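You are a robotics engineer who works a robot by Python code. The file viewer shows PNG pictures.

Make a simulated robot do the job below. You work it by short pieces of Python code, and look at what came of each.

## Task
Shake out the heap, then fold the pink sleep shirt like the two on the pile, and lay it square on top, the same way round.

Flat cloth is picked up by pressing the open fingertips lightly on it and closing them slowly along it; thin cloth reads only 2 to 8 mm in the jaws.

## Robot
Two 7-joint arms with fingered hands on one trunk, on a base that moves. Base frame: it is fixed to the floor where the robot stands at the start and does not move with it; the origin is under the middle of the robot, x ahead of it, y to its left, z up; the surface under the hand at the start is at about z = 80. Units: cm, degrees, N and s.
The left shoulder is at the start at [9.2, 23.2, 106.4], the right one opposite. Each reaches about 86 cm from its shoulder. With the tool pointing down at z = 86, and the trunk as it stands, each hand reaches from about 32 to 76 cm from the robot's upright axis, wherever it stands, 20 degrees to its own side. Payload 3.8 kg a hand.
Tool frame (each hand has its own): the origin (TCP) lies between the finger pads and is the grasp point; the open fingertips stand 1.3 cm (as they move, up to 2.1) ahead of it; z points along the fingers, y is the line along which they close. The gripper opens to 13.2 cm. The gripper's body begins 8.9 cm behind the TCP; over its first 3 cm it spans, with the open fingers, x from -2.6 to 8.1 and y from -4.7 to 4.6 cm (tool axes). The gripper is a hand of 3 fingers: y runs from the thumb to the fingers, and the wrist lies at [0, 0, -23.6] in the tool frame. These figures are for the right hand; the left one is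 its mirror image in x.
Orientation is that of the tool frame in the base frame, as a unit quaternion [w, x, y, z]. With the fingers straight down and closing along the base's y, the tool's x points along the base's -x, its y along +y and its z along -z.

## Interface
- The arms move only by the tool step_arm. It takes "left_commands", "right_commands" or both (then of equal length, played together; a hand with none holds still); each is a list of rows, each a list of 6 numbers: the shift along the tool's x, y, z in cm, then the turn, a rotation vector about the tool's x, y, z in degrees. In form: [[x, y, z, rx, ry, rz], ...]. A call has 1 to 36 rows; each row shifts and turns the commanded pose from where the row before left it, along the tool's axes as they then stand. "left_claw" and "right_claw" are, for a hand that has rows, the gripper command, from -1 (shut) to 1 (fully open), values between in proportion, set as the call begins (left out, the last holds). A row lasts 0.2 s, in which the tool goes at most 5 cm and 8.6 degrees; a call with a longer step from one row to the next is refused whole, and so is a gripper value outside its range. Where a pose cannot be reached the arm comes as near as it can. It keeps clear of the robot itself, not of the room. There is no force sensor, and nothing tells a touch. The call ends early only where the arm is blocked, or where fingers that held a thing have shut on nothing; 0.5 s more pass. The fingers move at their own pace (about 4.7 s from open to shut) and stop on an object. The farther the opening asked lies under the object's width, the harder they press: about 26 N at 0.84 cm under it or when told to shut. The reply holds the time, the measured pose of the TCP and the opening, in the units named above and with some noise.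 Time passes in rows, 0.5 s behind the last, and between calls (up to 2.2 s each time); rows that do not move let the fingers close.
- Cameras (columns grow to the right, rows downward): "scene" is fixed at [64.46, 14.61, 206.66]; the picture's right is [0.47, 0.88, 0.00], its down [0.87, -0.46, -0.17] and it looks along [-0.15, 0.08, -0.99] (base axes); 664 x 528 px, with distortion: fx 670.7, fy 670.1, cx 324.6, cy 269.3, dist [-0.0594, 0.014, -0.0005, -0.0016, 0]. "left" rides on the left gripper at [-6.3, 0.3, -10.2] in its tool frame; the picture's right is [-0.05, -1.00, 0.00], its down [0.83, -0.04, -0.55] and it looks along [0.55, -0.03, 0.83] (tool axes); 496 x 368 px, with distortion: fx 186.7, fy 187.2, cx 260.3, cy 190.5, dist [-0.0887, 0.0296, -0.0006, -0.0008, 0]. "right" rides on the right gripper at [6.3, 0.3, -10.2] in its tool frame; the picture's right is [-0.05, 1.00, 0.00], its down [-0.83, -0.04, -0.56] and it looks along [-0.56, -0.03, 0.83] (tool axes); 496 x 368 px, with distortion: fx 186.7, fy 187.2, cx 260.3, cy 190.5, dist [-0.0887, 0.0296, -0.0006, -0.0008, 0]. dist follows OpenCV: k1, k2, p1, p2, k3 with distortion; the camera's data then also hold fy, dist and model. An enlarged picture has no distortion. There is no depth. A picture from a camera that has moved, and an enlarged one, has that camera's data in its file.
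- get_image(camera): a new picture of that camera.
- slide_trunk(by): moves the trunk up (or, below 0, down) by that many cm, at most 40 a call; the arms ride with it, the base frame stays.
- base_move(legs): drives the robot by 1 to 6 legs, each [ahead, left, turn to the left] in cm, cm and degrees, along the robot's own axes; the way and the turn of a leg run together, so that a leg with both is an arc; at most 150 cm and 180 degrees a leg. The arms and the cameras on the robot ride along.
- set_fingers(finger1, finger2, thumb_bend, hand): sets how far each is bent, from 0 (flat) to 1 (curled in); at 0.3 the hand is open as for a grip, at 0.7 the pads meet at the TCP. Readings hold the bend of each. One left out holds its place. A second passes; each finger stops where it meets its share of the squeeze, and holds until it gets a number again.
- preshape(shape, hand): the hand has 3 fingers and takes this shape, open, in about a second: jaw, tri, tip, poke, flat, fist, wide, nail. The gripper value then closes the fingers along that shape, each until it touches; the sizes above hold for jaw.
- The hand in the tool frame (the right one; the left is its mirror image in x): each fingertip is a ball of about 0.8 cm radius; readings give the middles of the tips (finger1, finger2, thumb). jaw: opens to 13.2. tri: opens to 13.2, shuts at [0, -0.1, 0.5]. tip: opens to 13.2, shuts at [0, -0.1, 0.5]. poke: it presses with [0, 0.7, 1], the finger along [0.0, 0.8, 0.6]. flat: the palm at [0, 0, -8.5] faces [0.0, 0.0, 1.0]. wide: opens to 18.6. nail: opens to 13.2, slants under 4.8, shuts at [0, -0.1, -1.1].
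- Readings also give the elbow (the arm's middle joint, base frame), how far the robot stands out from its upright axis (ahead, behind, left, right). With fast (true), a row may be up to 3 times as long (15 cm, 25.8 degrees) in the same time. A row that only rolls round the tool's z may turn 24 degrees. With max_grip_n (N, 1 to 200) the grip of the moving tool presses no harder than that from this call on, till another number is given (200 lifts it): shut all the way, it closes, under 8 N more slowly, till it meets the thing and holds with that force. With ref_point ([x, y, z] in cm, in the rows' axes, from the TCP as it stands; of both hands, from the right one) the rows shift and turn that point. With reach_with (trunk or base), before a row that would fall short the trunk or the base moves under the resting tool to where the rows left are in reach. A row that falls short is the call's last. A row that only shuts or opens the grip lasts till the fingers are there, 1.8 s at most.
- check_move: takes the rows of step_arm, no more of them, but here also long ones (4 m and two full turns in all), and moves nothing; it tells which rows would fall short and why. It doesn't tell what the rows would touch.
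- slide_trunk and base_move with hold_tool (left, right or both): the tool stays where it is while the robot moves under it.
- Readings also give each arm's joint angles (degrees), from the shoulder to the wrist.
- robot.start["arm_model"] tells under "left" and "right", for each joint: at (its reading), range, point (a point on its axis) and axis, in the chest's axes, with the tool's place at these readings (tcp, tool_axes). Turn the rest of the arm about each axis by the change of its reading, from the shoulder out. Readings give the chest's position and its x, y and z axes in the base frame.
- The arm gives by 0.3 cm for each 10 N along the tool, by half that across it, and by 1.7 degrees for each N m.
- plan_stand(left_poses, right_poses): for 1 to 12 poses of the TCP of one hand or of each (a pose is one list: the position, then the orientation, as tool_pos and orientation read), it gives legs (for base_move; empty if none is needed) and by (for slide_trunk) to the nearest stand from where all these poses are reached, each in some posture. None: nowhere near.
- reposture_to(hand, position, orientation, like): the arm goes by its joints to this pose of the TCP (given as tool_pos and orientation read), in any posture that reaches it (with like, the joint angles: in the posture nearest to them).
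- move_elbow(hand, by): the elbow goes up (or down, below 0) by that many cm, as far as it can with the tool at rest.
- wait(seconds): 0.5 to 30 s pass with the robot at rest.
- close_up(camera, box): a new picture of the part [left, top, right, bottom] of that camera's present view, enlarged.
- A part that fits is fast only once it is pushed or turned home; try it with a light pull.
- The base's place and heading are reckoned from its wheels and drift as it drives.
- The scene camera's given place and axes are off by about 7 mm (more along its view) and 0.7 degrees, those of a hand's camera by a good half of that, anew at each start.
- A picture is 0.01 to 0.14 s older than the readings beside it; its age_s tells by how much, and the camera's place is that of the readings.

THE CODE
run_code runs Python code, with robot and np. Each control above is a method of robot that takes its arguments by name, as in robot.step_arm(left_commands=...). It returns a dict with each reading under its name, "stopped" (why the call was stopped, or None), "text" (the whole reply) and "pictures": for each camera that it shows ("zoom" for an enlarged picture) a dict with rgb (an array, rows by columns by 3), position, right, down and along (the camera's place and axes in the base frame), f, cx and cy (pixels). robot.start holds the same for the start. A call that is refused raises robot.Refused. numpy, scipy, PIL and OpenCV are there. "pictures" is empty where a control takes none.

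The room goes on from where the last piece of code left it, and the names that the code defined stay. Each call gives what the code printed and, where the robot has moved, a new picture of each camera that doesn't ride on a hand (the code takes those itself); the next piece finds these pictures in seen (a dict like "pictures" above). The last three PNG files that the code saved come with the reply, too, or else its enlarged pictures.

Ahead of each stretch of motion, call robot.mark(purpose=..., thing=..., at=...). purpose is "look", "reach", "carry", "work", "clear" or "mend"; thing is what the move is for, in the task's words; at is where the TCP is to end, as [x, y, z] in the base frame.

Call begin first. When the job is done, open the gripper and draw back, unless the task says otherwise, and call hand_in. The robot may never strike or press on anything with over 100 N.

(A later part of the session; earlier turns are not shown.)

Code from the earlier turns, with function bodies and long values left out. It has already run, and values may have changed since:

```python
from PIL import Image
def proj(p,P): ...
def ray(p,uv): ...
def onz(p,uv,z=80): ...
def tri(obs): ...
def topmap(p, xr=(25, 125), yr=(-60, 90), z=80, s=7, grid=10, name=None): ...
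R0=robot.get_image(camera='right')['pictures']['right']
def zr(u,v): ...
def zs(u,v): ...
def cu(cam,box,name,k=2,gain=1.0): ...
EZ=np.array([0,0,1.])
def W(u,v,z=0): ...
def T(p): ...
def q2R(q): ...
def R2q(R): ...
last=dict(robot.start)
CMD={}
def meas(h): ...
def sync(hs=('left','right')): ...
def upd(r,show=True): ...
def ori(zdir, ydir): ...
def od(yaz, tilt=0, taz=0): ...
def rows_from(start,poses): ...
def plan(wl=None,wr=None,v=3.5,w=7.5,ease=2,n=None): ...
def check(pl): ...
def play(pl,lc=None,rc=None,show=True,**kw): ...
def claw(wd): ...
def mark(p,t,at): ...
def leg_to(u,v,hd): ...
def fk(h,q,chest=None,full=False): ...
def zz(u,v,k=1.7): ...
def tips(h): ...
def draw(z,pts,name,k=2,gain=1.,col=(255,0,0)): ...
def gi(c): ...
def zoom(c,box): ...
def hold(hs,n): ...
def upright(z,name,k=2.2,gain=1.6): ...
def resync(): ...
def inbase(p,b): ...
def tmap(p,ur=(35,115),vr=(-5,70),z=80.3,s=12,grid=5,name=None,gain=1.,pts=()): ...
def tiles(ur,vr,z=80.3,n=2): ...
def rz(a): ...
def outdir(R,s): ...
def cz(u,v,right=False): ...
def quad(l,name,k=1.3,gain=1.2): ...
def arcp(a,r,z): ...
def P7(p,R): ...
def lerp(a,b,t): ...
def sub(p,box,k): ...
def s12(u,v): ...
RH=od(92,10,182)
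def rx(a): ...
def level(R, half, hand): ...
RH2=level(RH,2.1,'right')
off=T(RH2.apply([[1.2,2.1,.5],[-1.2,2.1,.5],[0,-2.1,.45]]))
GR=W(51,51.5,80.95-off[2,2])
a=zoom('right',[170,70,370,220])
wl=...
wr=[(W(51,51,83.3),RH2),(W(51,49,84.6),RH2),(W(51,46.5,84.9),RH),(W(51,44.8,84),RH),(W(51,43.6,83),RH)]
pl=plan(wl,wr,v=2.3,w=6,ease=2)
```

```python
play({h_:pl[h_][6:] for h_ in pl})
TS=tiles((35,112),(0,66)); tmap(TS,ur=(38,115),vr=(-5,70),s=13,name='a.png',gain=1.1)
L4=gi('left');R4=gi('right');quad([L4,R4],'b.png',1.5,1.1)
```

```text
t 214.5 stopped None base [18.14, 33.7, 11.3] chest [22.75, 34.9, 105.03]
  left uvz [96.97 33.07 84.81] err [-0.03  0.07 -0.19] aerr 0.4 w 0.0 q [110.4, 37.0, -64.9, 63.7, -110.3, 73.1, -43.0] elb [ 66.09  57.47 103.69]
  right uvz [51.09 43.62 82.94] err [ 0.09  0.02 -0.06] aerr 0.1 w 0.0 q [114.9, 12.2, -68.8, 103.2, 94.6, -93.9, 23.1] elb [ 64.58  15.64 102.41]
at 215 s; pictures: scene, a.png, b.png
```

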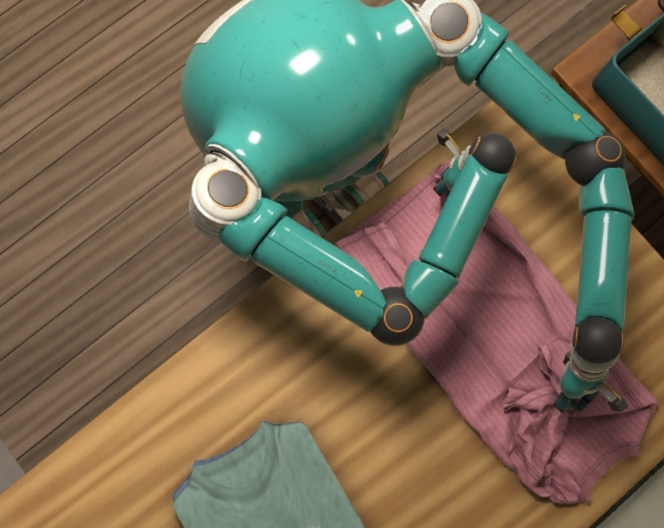

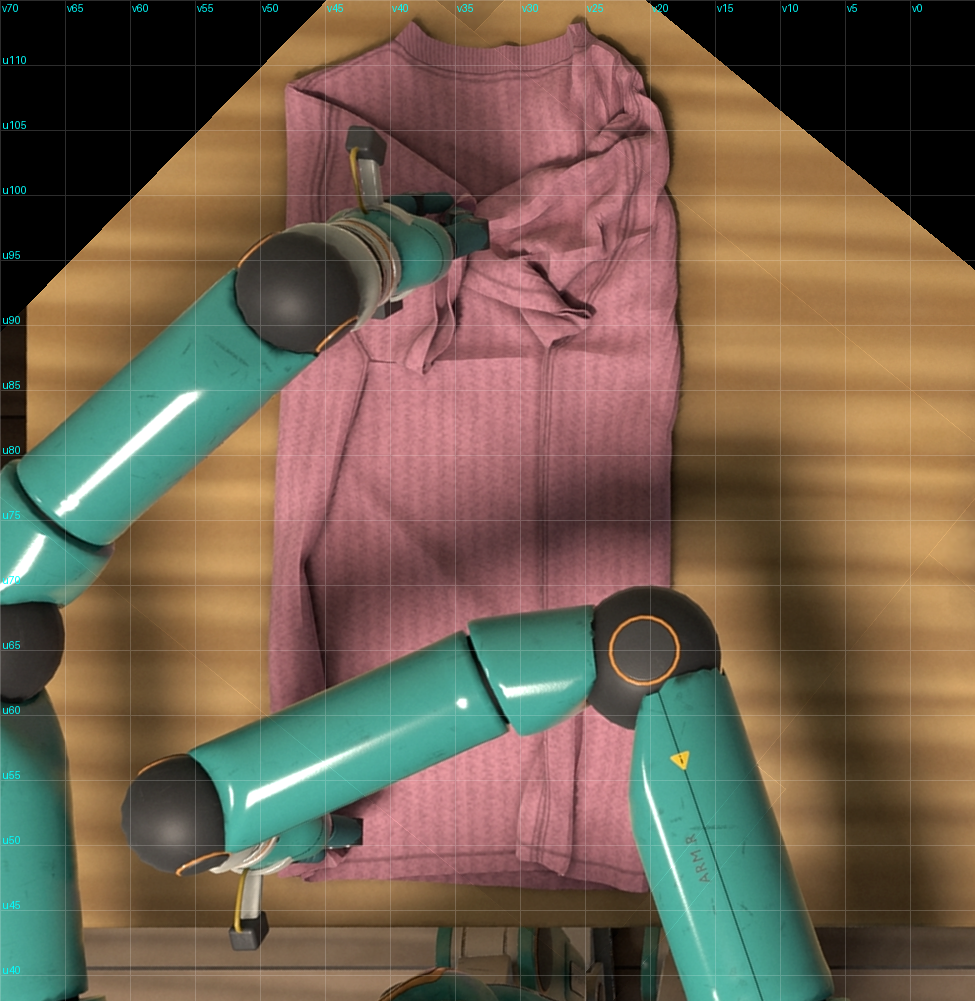

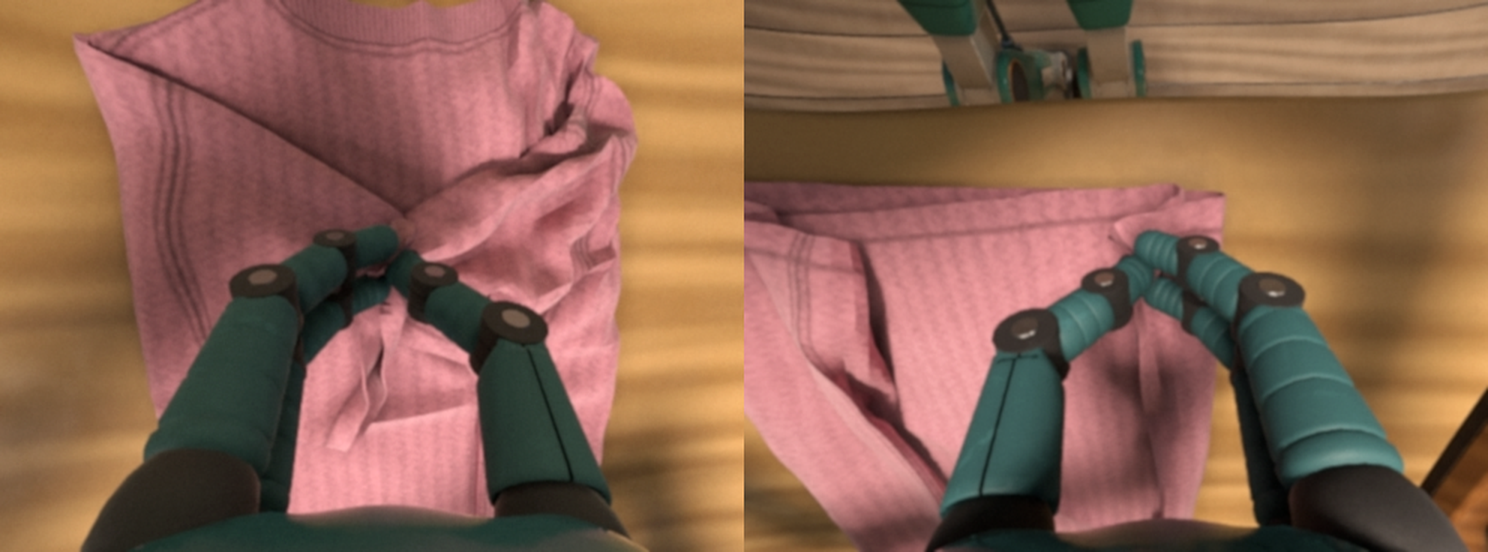

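```python
wl=[(W(97,26.6,85),od(83,30,-24))]; wr=[(W(51,39,83.2),RH)]
pl=plan(wl,wr,v=1.5,w=6,ease=1); r=check(pl)
if 'short' not in r['text']:
    mark('work','pink sleep shirt',wl[-1][0])
    play(pl)
    TS=tiles((35,112),(0,66)); tmap(TS,ur=(38,115),vr=(-5,70),s=13,name='a.png',gain=1.1)
    L4=gi('left');R4=gi('right');quad([L4,R4],'b.png',1.5,1.1)
```

```text
every row is in reach
left fingertips at the last pose, as now bent (base frame): [[91.1, 45.9, 84.8], [89.0, 45.8, 83.6], [90.0, 44.7, 84.5]]
right fingertips at the last pose, as now bent (base frame): [[41.1, 48.3, 82.8], [43.3, 49.1, 82.3], [42.4, 47.8, 82.7]]
t 216.2 stopped None base [18.14, 33.7, 11.3] chest [22.76, 34.89, 105.01]
  left uvz [96.97 26.69 84.84] err [-0.03  0.09 -0.16] aerr 0.4 w 0.0 q [111.8, 30.4, -65.8, 60.8, -113.5, 68.9, -40.4] elb [ 66.32  53.65 103.39]
  right uvz [51.07 39.03 83.11] err [ 0.07  0.03 -0.09] aerr 0.1 w 0.0 q [113.2, 19.7, -68.5, 112.9, 95.8, -93.8, 25.3] elb [ 65.53  11.36 102.41]
at 216 s; pictures: scene, a.png, b.png
```

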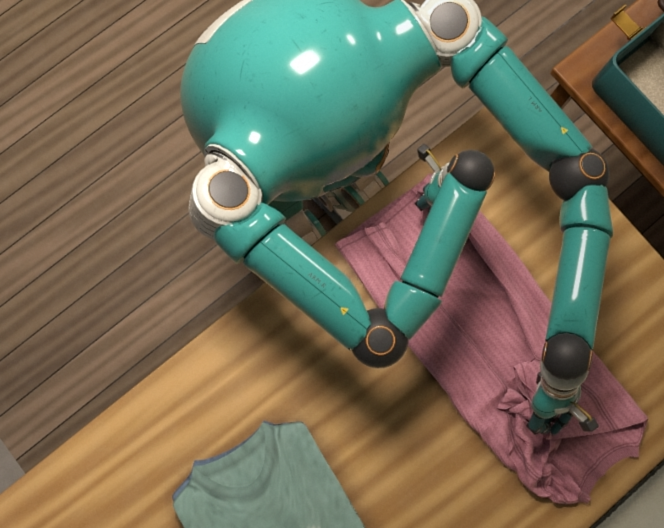

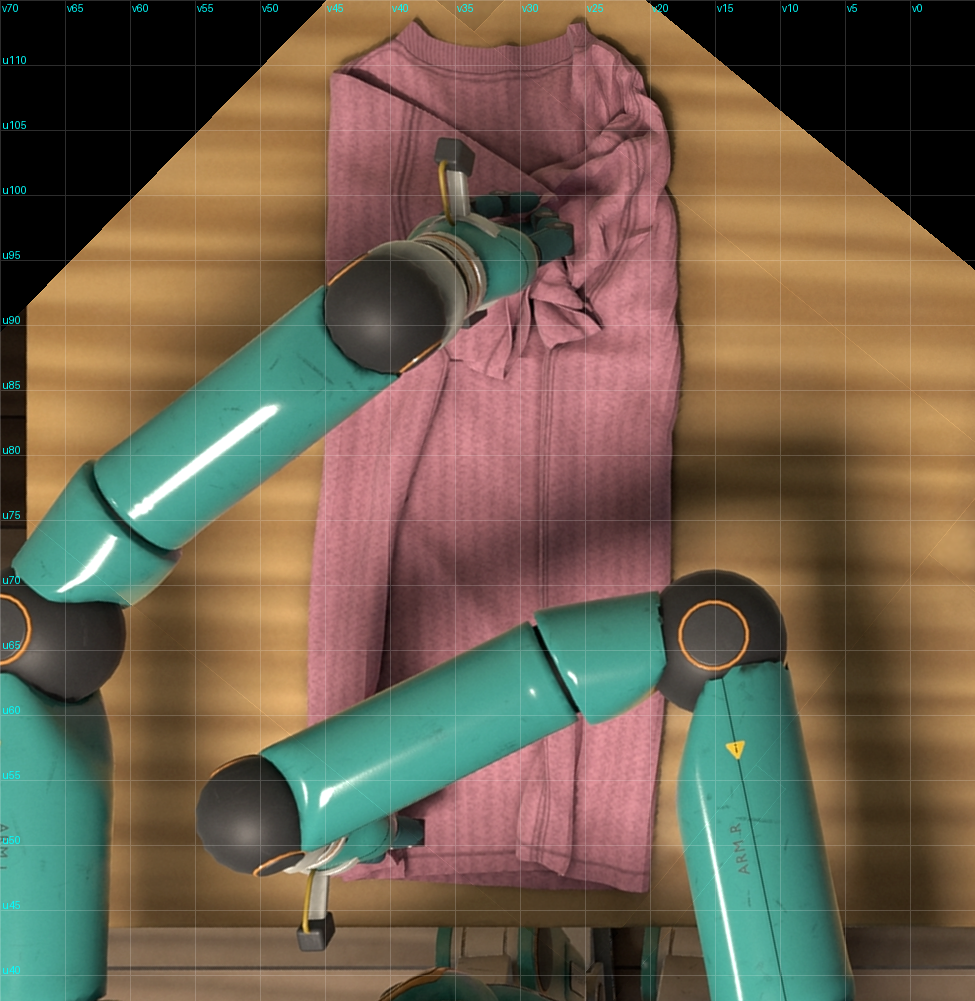

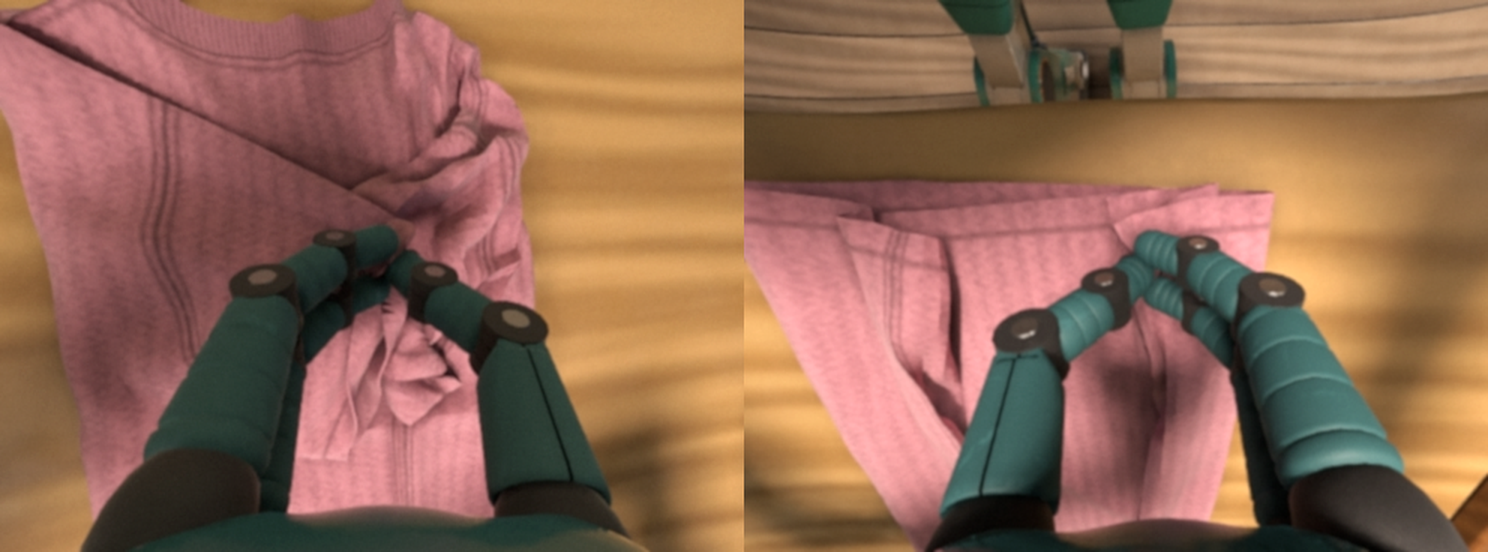

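```python
print('hem corner',T(onz(R4,[((1275-744)/1.5,192/1.5)],80.6)))
pL,RL=CMD['left'];pR,RR=CMD['right']
wl=[(pL+W(0,-0.8,-0.6),RL)];wr=[(pR+W(0,-0.3,-0.3),RR)]
p1=plan(wl,wr,n=2)
pl={'left':p1['left']+[p1['left'][-1]]*3+[(wl[0][0]+W(0,-0.1*i,z_),RL) for i,z_ in enumerate((1,2.8,4.6,5.5))],'right':p1['right']+[p1['right'][-1]]*3+[(wr[0][0]+W(0.3*i,-0.1*i,z_),RR) for i,z_ in enumerate((1,2.8,4.6,5.5))]}
r=check(pl)
if 'short' not in r['text']:
    mark('clear','pink sleep shirt',pl['left'][-1][0])
    play(pl,lc=claw(2.6),rc=claw(2.6))
    L4=gi('left');R4=gi('right');quad([L4,R4],'b.png',1.5,1.1)
```

```text
hem corner [[47.83 45.74 80.6 ]]
every row is in reach
left fingertips at the last pose, as now bent (base frame): [[91.3, 44.8, 89.7], [89.2, 44.7, 88.5], [90.3, 43.6, 89.4]]
right fingertips at the last pose, as now bent (base frame): [[42.1, 47.9, 87.9], [44.3, 48.7, 87.5], [43.4, 47.4, 87.9]]
t 218.6 stopped None base [18.14, 33.7, 11.3] chest [22.75, 34.9, 105.01]
  left uvz [96.87 25.54 89.75] err [-0.13  0.04 -0.15] aerr 0.3 w 2.52 q [116.6, 29.4, -64.4, 58.4, -111.0, 72.9, -41.4] elb [ 66.36  52.33 106.11]
  right uvz [52.   38.47 88.32] err [ 0.1   0.07 -0.08] aerr 0.1 w 2.52 q [117.3, 21.5, -62.8, 111.8, 102.3, -97.6, 24.8] elb [ 65.75  11.01 105.39]
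at 219 s; pictures: scene, b.png
```

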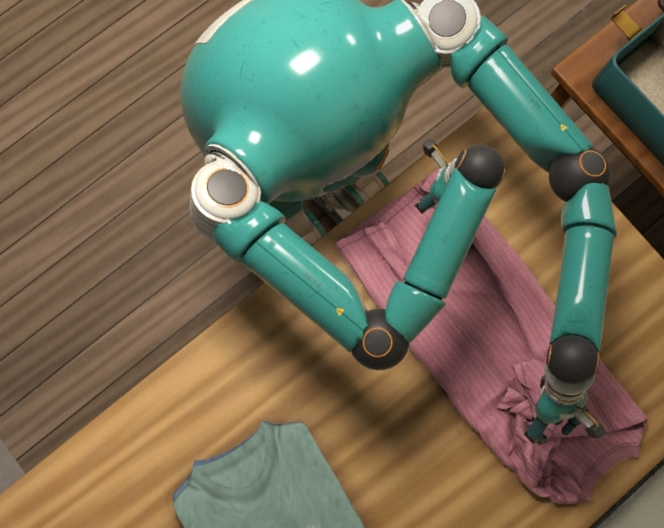

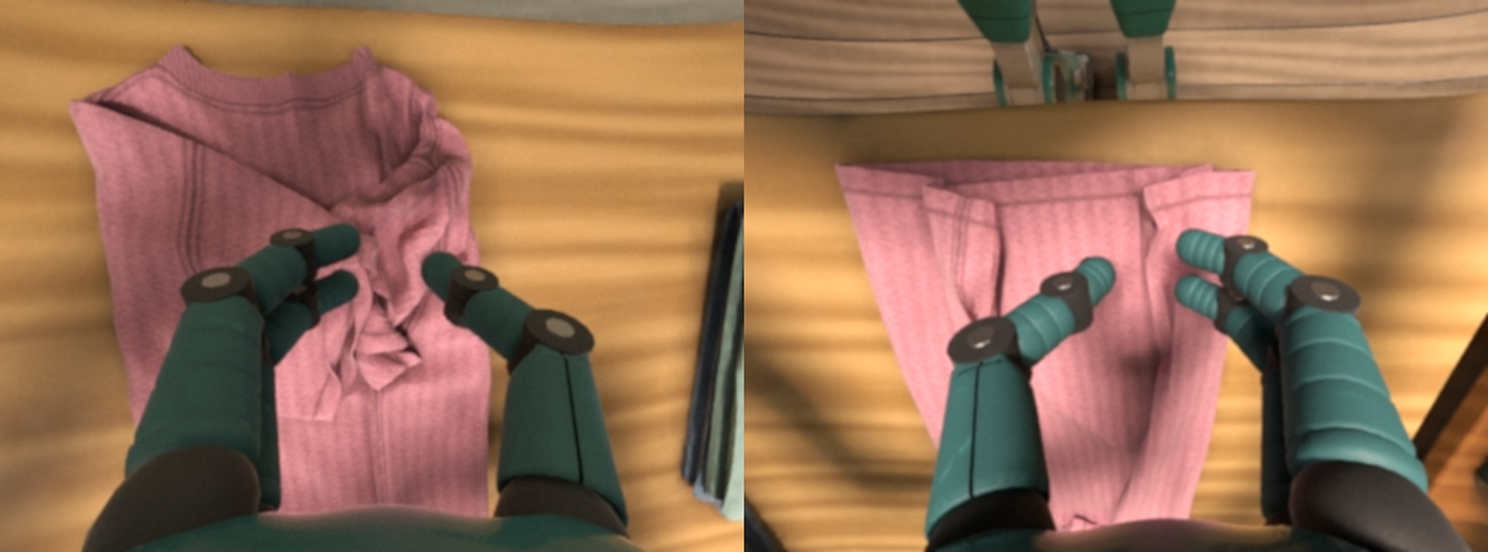

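```python
import inspect
TS=tiles((35,115),(0,66)); tmap(TS,ur=(38,118),vr=(-5,70),s=13,name='a.png',gain=1.1)
print(CMD)
```

```text
{'left': (array([90.05, 44.17, 89.9 ]), Rotation.from_matrix(array([[-0.87, -0.04,  0.49],
                            [-0.1 ,  0.99, -0.11],
                            [-0.48, -0.15, -0.87]]))), 'right': (array([43.29, 47.9 , 88.4 ]), Rotation.from_matrix(array([[-0.96, -0.23, -0.17],
                            [-0.23,  0.97, -0.04],
                            [ 0.17,  0.  , -0.98]])))}
at 219 s; pictures: a.png
```

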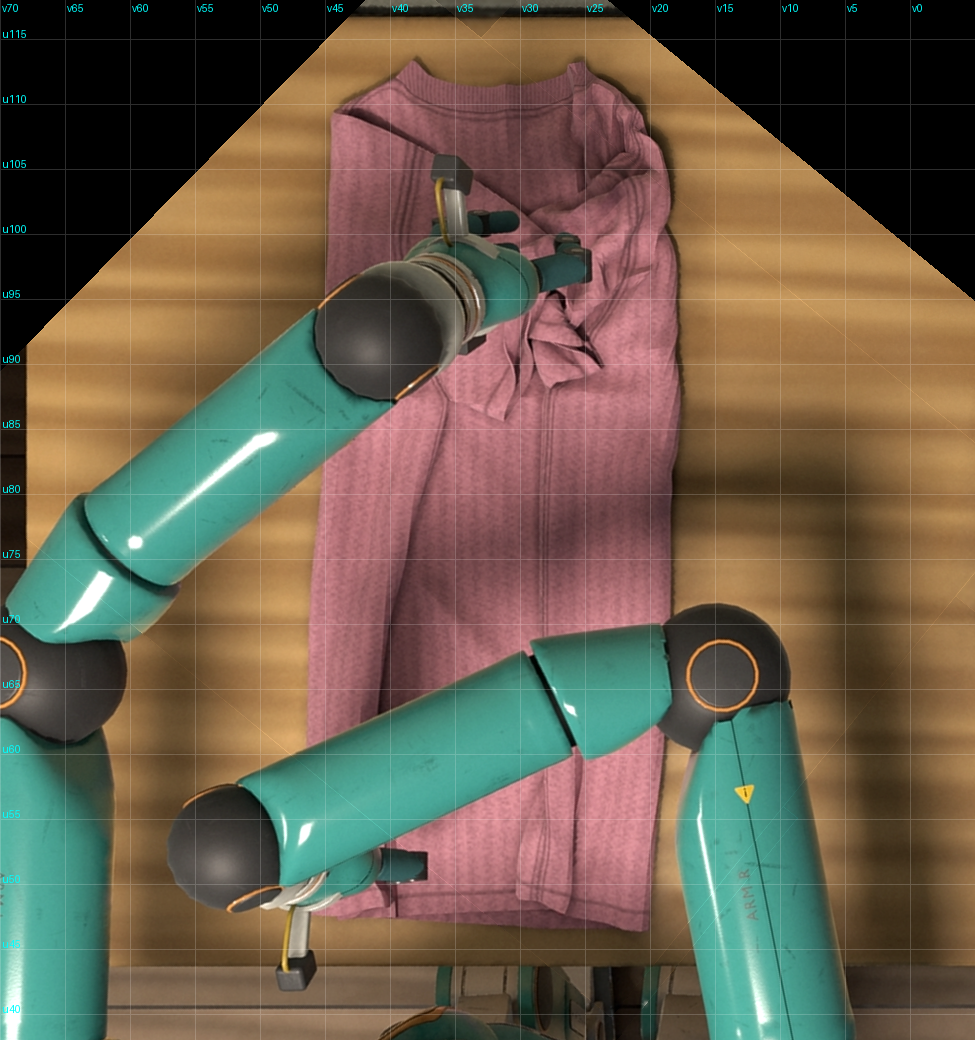

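```python
TP=tiles((55,108),(-45,5)); tmap(TP,ur=(52,110),vr=(-50,8),z=84.3,s=15,name='a.png',gain=1.1)
tmap(TS,ur=(82,118),vr=(10,52),z=80.8,s=24,name='b.png',gain=1.2)
Image.fromarray(R0['rgb']).resize((992,736),Image.LANCZOS).save('c.png')
```

```text
at 219 s; pictures: a.png, b.png, c.png
```

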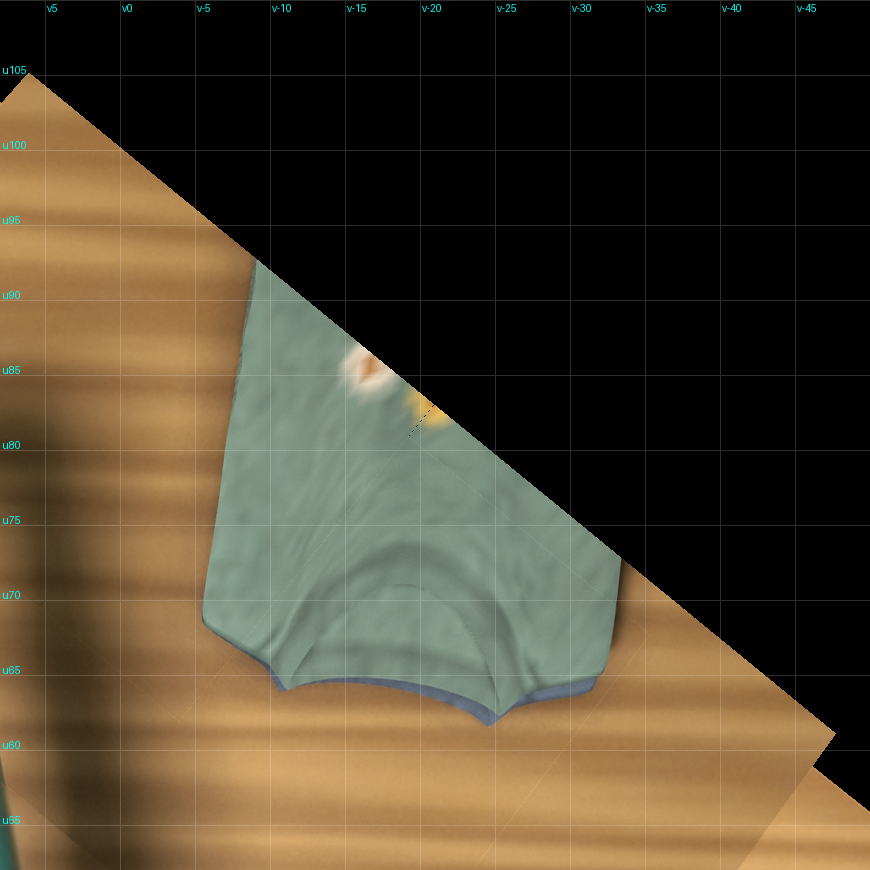

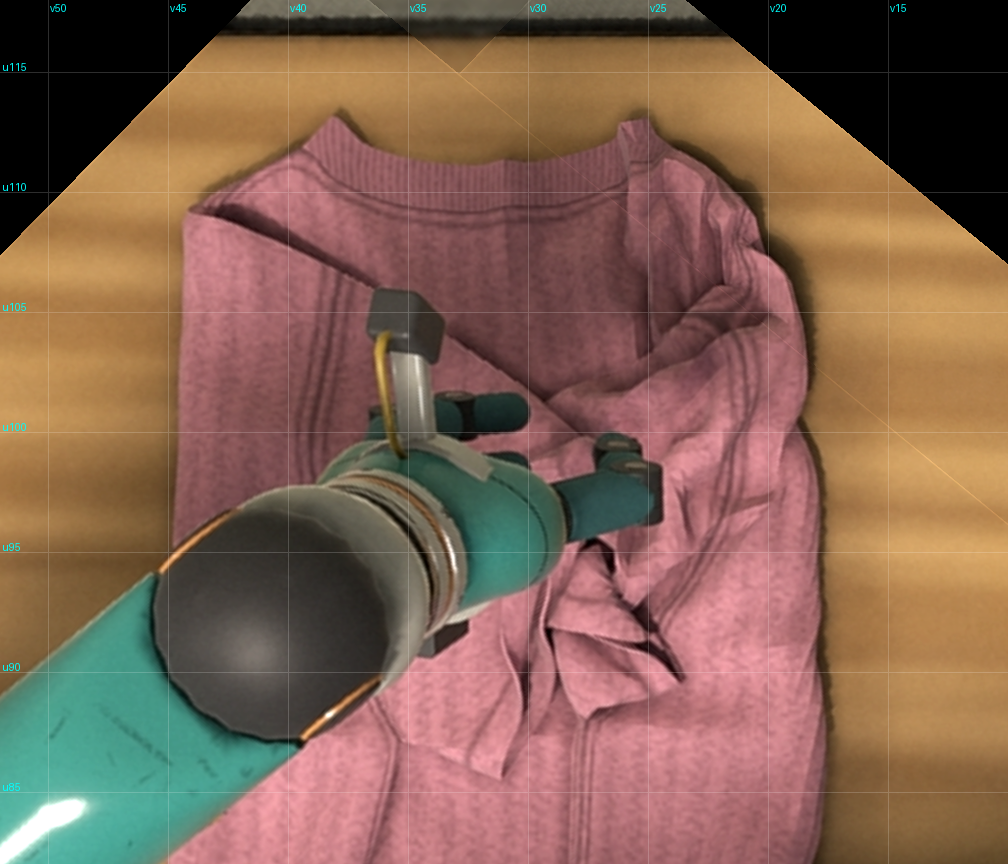

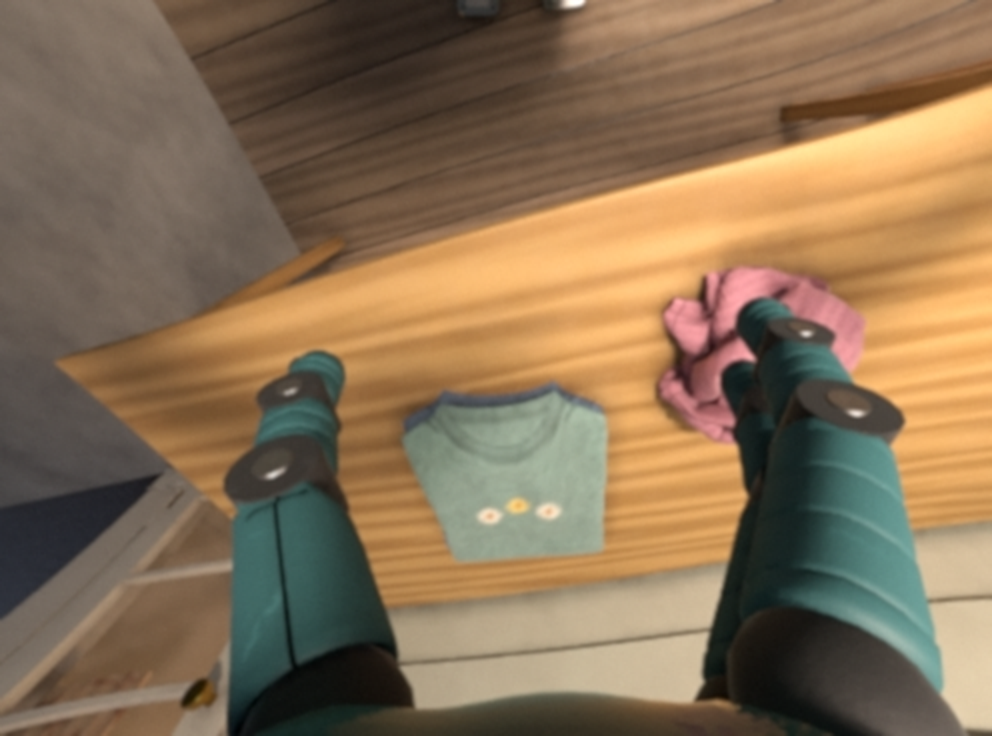

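```python
L5=gi('left')
uv=proj(L5,np.array([W(a,b,81) for a in (95,115) for b in (14,30)])); print(uv, T(L5['position']))
l,t=np.maximum(uv.min(0),0);r_,b_=np.minimum(uv.max(0),[496,368])
Z5=zoom('left',[l,t,r_,b_])
tmap([L5,Z5],ur=(90,118),vr=(10,48),z=81,s=26,name='a.png',gain=1.3)
uv=proj(TS[0],np.array([W(a,b,81) for a in (98,115) for b in (15,31)]));l,t=np.maximum(uv.min(0),0);r_,b_=np.minimum(uv.max(0),[664,528])
Z6=zoom('scene',[l,t,r_,b_])
tmap([TS[0],Z6],ur=(95,116),vr=(13,33),z=81,s=44,name='b.png',gain=1.4)
draw(L5,[],'c.png',k=2,gain=1.3)
```

```text
[[341.97 184.5 ]
 [208.34 202.06]
 [327.89  13.96]
 [184.06   9.07]] [ 97.82  27.44 101.56]
at 219 s; pictures: a.png, b.png, c.png
```

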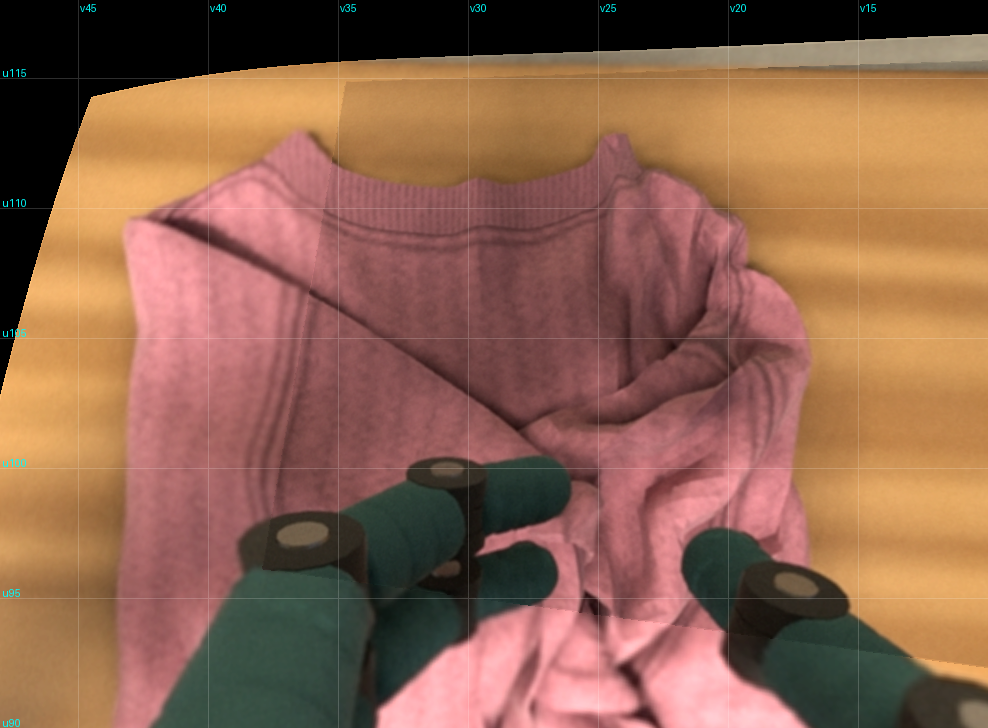

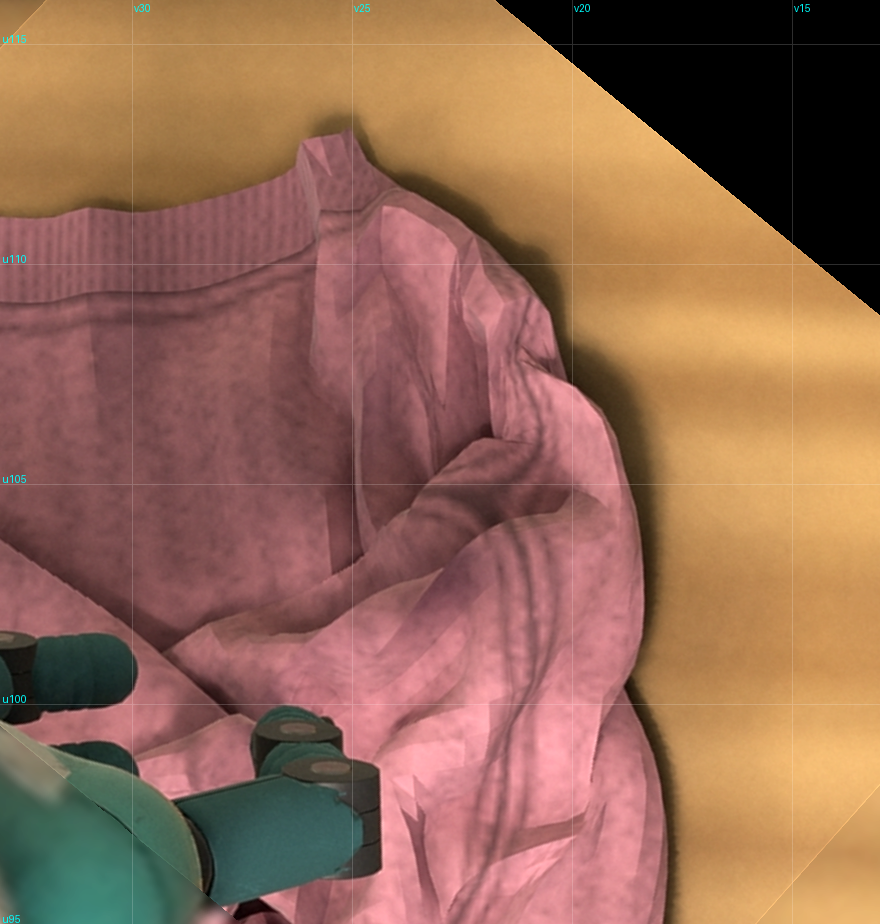

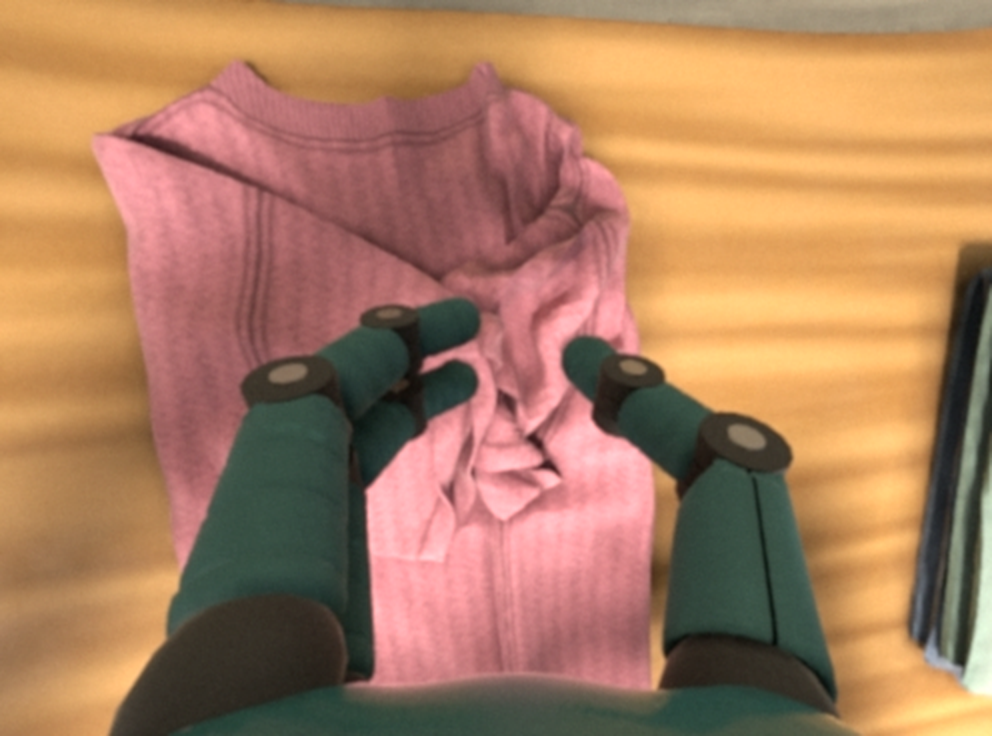

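```python
am=robot.start['arm_model']
for h in ('left','right'):
    print(h,[j['range'] for j in am[h]['joints']] if 'joints' in am[h] else am[h].keys(), last[h+'_joint angles'])
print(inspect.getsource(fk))
print({k:v for k,v in last.items() if k not in('text',)})
for ang,tilt in [(45,45),(40,42),(35,40),(30,40)]:
    Rl=od(90-ang,tilt,-ang); Rr=od(90+ang,tilt,ang)
    pl_=W(108.3,42.4,81.3); pr_=W(108.3,19,81.3)
    r=robot.plan_stand(left_poses=[P7(pl_,Rl)],right_poses=[P7(pr_,Rr)]); print(ang,tilt,r.get('legs'),r.get('by'),r['text'][:200])
```

```text
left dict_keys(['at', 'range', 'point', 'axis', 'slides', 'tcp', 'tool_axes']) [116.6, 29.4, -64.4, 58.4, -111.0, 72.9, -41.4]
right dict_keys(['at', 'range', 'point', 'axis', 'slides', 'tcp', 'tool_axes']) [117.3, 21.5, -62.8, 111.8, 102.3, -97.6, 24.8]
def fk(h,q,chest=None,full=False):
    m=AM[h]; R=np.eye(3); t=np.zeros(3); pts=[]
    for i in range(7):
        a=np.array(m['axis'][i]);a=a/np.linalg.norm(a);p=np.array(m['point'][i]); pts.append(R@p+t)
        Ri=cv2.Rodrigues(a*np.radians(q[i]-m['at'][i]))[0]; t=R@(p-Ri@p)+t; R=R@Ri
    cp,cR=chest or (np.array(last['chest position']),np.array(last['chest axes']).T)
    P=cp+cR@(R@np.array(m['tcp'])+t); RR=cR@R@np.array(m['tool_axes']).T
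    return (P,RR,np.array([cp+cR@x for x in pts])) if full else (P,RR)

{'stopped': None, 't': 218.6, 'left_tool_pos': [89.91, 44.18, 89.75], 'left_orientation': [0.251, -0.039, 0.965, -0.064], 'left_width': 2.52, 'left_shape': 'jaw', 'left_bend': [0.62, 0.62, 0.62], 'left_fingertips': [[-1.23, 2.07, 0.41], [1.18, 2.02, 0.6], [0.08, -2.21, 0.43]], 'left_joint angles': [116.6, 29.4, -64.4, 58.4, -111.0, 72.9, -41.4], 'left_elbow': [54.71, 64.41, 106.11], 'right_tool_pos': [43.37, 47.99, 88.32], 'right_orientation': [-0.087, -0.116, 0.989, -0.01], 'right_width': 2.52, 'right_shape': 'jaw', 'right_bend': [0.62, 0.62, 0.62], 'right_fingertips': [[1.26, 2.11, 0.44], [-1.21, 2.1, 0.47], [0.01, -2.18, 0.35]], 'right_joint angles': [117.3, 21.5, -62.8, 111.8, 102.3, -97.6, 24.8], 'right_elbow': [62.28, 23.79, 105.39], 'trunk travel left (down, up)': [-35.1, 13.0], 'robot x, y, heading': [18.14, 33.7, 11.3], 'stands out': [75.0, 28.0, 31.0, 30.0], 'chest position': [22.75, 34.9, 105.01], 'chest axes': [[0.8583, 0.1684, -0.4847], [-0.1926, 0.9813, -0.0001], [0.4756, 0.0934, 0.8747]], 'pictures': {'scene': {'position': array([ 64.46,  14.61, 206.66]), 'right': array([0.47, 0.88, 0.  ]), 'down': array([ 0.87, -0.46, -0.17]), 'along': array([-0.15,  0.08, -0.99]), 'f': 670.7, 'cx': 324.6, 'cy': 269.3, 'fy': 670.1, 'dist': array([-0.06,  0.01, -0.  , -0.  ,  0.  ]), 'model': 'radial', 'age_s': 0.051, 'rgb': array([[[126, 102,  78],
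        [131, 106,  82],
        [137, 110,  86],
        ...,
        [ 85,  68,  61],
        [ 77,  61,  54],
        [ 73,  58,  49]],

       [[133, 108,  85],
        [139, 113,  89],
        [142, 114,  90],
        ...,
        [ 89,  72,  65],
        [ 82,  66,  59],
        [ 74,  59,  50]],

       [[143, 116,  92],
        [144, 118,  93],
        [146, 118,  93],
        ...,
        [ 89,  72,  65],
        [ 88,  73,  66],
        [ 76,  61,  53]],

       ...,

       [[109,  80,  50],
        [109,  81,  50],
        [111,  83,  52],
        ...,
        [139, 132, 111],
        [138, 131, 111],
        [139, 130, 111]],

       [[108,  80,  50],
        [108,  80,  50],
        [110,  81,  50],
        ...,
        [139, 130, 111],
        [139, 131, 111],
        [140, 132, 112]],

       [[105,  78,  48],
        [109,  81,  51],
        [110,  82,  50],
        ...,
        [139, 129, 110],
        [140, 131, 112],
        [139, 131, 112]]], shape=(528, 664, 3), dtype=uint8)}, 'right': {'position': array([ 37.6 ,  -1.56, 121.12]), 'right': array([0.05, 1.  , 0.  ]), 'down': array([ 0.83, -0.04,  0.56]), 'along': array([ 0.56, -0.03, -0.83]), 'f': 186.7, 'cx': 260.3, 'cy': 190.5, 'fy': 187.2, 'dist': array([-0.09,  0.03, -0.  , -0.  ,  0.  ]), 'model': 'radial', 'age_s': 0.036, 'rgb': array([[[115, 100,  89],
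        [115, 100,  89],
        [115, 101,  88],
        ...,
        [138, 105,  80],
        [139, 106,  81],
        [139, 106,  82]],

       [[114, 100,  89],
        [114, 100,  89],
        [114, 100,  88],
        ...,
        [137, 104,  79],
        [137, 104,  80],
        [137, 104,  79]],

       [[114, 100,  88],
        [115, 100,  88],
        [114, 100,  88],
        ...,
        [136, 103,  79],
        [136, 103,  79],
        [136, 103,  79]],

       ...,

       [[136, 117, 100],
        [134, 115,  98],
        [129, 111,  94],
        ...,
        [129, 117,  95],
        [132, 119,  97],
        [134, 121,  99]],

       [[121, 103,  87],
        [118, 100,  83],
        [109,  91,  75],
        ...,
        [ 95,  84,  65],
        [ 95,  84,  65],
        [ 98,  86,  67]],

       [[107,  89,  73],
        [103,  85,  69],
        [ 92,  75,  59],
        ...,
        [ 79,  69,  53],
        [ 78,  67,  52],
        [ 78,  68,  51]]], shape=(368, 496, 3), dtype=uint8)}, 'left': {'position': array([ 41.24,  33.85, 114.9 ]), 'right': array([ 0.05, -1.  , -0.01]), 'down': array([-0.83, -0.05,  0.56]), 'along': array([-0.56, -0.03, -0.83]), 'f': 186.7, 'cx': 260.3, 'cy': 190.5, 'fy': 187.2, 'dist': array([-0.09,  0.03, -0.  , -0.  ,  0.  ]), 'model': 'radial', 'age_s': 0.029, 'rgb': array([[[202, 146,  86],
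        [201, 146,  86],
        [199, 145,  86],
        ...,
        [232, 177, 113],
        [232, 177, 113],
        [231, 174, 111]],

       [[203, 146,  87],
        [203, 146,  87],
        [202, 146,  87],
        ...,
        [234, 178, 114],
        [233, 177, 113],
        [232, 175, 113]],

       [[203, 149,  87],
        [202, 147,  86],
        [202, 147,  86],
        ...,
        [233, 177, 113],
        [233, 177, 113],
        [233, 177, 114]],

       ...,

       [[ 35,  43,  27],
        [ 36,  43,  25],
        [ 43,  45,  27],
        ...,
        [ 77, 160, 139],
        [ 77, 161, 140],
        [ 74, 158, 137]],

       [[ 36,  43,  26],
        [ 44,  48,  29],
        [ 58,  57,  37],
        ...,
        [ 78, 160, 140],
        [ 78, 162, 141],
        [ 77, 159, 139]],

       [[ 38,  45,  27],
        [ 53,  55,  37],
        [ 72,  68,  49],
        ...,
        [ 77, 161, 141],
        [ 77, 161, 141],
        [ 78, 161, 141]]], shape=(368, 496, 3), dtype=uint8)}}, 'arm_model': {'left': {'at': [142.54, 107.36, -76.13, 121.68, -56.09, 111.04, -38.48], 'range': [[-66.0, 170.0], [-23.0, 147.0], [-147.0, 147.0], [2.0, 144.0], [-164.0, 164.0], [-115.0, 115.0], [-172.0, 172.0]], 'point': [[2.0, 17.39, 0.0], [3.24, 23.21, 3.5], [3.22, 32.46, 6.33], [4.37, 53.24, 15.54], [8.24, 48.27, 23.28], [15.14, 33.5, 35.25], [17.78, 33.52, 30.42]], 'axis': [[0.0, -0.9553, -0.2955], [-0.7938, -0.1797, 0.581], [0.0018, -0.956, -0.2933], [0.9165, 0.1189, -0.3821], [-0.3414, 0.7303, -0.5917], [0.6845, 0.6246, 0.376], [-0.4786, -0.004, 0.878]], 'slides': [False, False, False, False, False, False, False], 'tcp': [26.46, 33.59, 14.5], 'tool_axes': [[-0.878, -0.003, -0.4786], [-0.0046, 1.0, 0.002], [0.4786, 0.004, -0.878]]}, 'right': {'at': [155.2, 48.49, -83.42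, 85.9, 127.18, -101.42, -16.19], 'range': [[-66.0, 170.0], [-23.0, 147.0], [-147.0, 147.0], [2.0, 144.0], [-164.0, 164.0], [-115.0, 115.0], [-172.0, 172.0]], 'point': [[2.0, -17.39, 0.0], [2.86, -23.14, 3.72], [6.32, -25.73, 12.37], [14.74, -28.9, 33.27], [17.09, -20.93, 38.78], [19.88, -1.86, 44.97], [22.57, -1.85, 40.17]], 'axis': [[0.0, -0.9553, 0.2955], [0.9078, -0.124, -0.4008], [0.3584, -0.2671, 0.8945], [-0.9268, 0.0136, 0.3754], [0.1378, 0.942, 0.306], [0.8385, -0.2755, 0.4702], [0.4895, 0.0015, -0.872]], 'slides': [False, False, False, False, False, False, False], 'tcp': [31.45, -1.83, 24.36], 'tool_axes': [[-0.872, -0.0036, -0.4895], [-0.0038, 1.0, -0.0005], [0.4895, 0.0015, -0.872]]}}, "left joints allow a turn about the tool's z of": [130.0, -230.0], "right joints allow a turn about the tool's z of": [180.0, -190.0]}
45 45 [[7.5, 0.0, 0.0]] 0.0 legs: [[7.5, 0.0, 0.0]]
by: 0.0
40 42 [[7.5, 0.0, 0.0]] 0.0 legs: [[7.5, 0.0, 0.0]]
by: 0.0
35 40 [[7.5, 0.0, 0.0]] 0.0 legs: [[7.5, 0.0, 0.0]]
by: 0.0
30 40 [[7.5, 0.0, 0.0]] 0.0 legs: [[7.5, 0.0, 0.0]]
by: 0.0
at 219 s; pictures: scene
```

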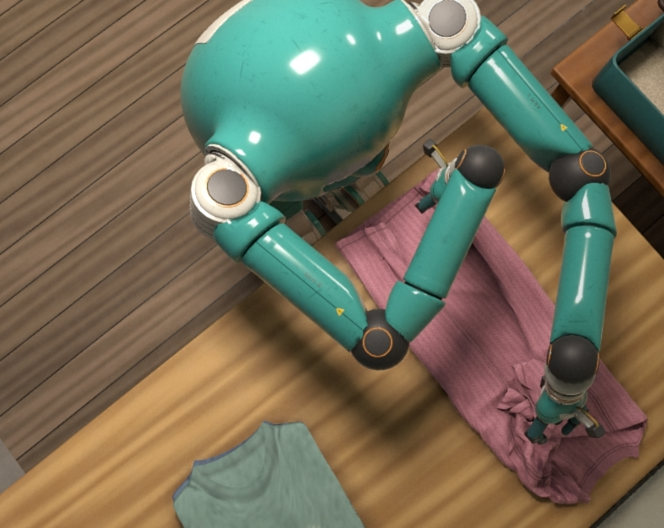

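```python
last.pop('pictures',None); last.pop('arm_model',None)
RL1=level(od(55,40,-35),2.2,'left'); RR1=level(od(125,40,35),2.1,'right')
cL=W(107.7,42.3,81.7); cR=W(108.3,19.3,81.7)
for R,c in ((RL1,cL),(RR1,cR)):
    print([T(c+R.apply(x)).round(1) for x in ([1.2,2.15,.5],[-1.2,2.15,.5],[0,-2.15,.45],[0,0,-23.6])])
mark('reach','pink sleep shirt (both shoulder corners)',cL)
r=robot.base_move(legs=[leg_to(27.2,29.5,0)]); upd(r); sync()
print(T(np.r_[last['robot x, y, heading'][:2],0]))
pl=plan([(W(102,32,91),od(72,34,-28)),(W(104.5,40,90),od(62,38,-32)),(cL+EZ*4.5,RL1)],
        [(W(74,26,92),od(102,12,10)),(W(96,19.5,91),od(116,32,28)),(cR+EZ*4.5,RR1)],v=3.7)
r=check(pl)
```

```text
[array([108.2,  44.6,  81. ]), array([109.7,  43.6,  82.5]), array([107.1,  40.3,  81. ]), array([92.4, 46.1, 99.2])]
[array([106.3,  20.6,  81. ]), array([107.8,  21.6,  82.5]), array([109.9,  18. ,  81. ]), array([99.7,  6. , 99.2])]
t 220.0 stopped None base [21.22, 34.49, 11.3] chest [25.36, 35.52, 104.99]
  left uvz [99.62 25.8  89.77] err [ 2.62  0.3  -0.13] aerr 0.5 w 2.52 q [116.6, 29.3, -64.4, 58.3, -111.0, 72.8, -41.5] elb [ 69.05  52.49 106.09]
  right uvz [54.6  38.66 88.31] err [ 2.7   0.26 -0.09] aerr 0.2 w 2.52 q [117.3, 21.5, -62.9, 111.8, 102.2, -97.6, 24.8] elb [ 68.58  11.26 105.41]
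[27.62 29.62  0.  ]
right hand would fall short: row 19 (row 19: the arm is stretched; short by 0.7 cm and 1.0 degrees; the last pose is in reach with the trunk moved by -5.0 cm; with reach_with the robot looks for a place from which the rows are in reach)
left fingertips at the last pose, as now bent (base frame): [[99.0, 64.4, 87.0], [97.4, 65.1, 85.4], [97.0, 60.7, 85.5]]
right fingertips at the last pose, as now bent (base frame): [[100.3, 41.1, 85.5], [101.5, 42.4, 87.0], [104.4, 39.3, 85.5]]
at 220 s; pictures: scene
```

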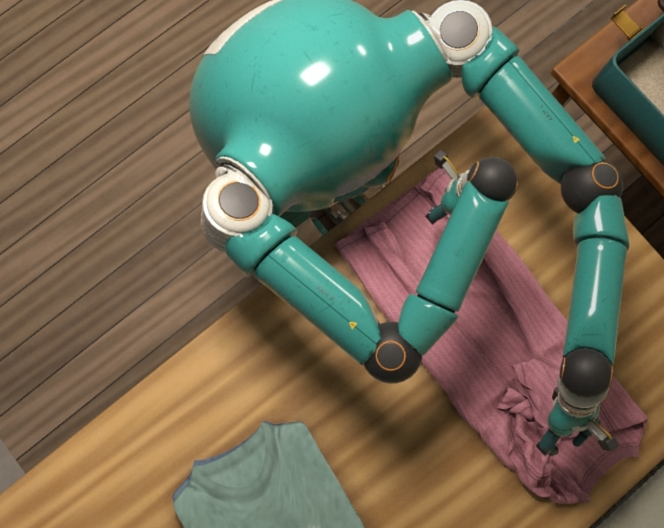

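```python
def lev2(R,half,d):
    # thumb stands d higher than the lower finger
    f=lambda a:(R*rx(a)).apply([0,-half,.45])[2]-min((R*rx(a)).apply([[1.2,half,.5],[-1.2,half,.5]])[:,2])
    return R*rx(min(np.arange(-25,25.1,.5),key=lambda a:abs(f(a)-d)))
RL1=lev2(od(52,38,-38),2.2,.3); RR1=lev2(od(-52,38,38),2.1,.4)
cL=W(107.7,42.3,81.8); cR=W(108.3,19.4,81.9)
for R,c in ((RL1,cL),(RR1,cR)):
    print([T(c+R.apply(x)).round(1) for x in ([1.2,2.15,.5],[-1.2,2.15,.5],[0,-2.15,.45],[0,0,-23.6])])
pl=plan([(W(101,30,91),od(76,32,-27)),(W(102.5,35,91),od(68,34,-30)),(W(105,40.5,90),od(60,36,-34)),(cL+EZ*4.5,RL1)],
        [(W(68,29,92),od(50,8,60)),(W(84,22,93),od(5,18,25)),(W(100,19,91),od(-36,33,32)),(cR+EZ*4.5,RR1)],v=3.7,w=7.8)
r=check(pl)
if 'short' not in r['text']:
    play(pl,lc=claw(2.8),rc=claw(2.6))
    L5,R5=gi('left'),gi('right')
    tl,tr=tips('left'),tips('right')
    print(T(tl),T(tr))
    draw(L5,list(tl-EZ*(tl[:,2].min()-80.3)),'a.png',k=2,gain=1.3); draw(R5,list(tr-EZ*(tr[:,2].min()-80.3)),'b.png',k=2,gain=1.3)
```

```text
[array([108.4,  44.5,  80.9]), array([109.9,  43.4,  82.4]), array([106.8,  40.4,  81.2]), array([ 94.3,  48.6, 100.2])]
[array([110.5,  18.4,  82.4]), array([109. ,  17.2,  81. ]), array([107.4,  21.3,  81.4]), array([ 95.3,  12.6, 100.4])]
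every row is in reach
left fingertips at the last pose, as now bent (base frame): [[99.2, 64.2, 86.9], [97.6, 65.1, 85.3], [96.7, 60.7, 85.7]]
right fingertips at the last pose, as now bent (base frame): [[104.8, 39.7, 87.0], [103.6, 38.3, 85.5], [101.1, 42.0, 86.0]]
t 225.6 stopped None base [21.24, 34.49, 11.3] chest [25.36, 35.53, 105.23]
  left uvz [107.79  42.26  86.31] err [ 0.09 -0.04  0.01] aerr 0.1 w 2.62 q [106.0, 43.8, -61.0, 53.8, -105.1, 55.9, -91.5] elb [ 67.69  61.95 103.01]
  right uvz [108.41  19.24  86.52] err [ 0.11 -0.16  0.12] aerr 0.1 w 2.52 q [105.1, 37.2, -51.3, 46.7, 69.7, -59.8, 83.3] elb [ 68.18   0.66 101.9 ]
[[110.05  43.35  86.78]
 [108.49  44.35  85.33]
 [106.78  40.18  85.76]] [[110.61  18.23  87.14]
 [109.08  17.05  85.59]
 [107.4   21.15  86.06]]
at 226 s; pictures: scene, a.png, b.png
```

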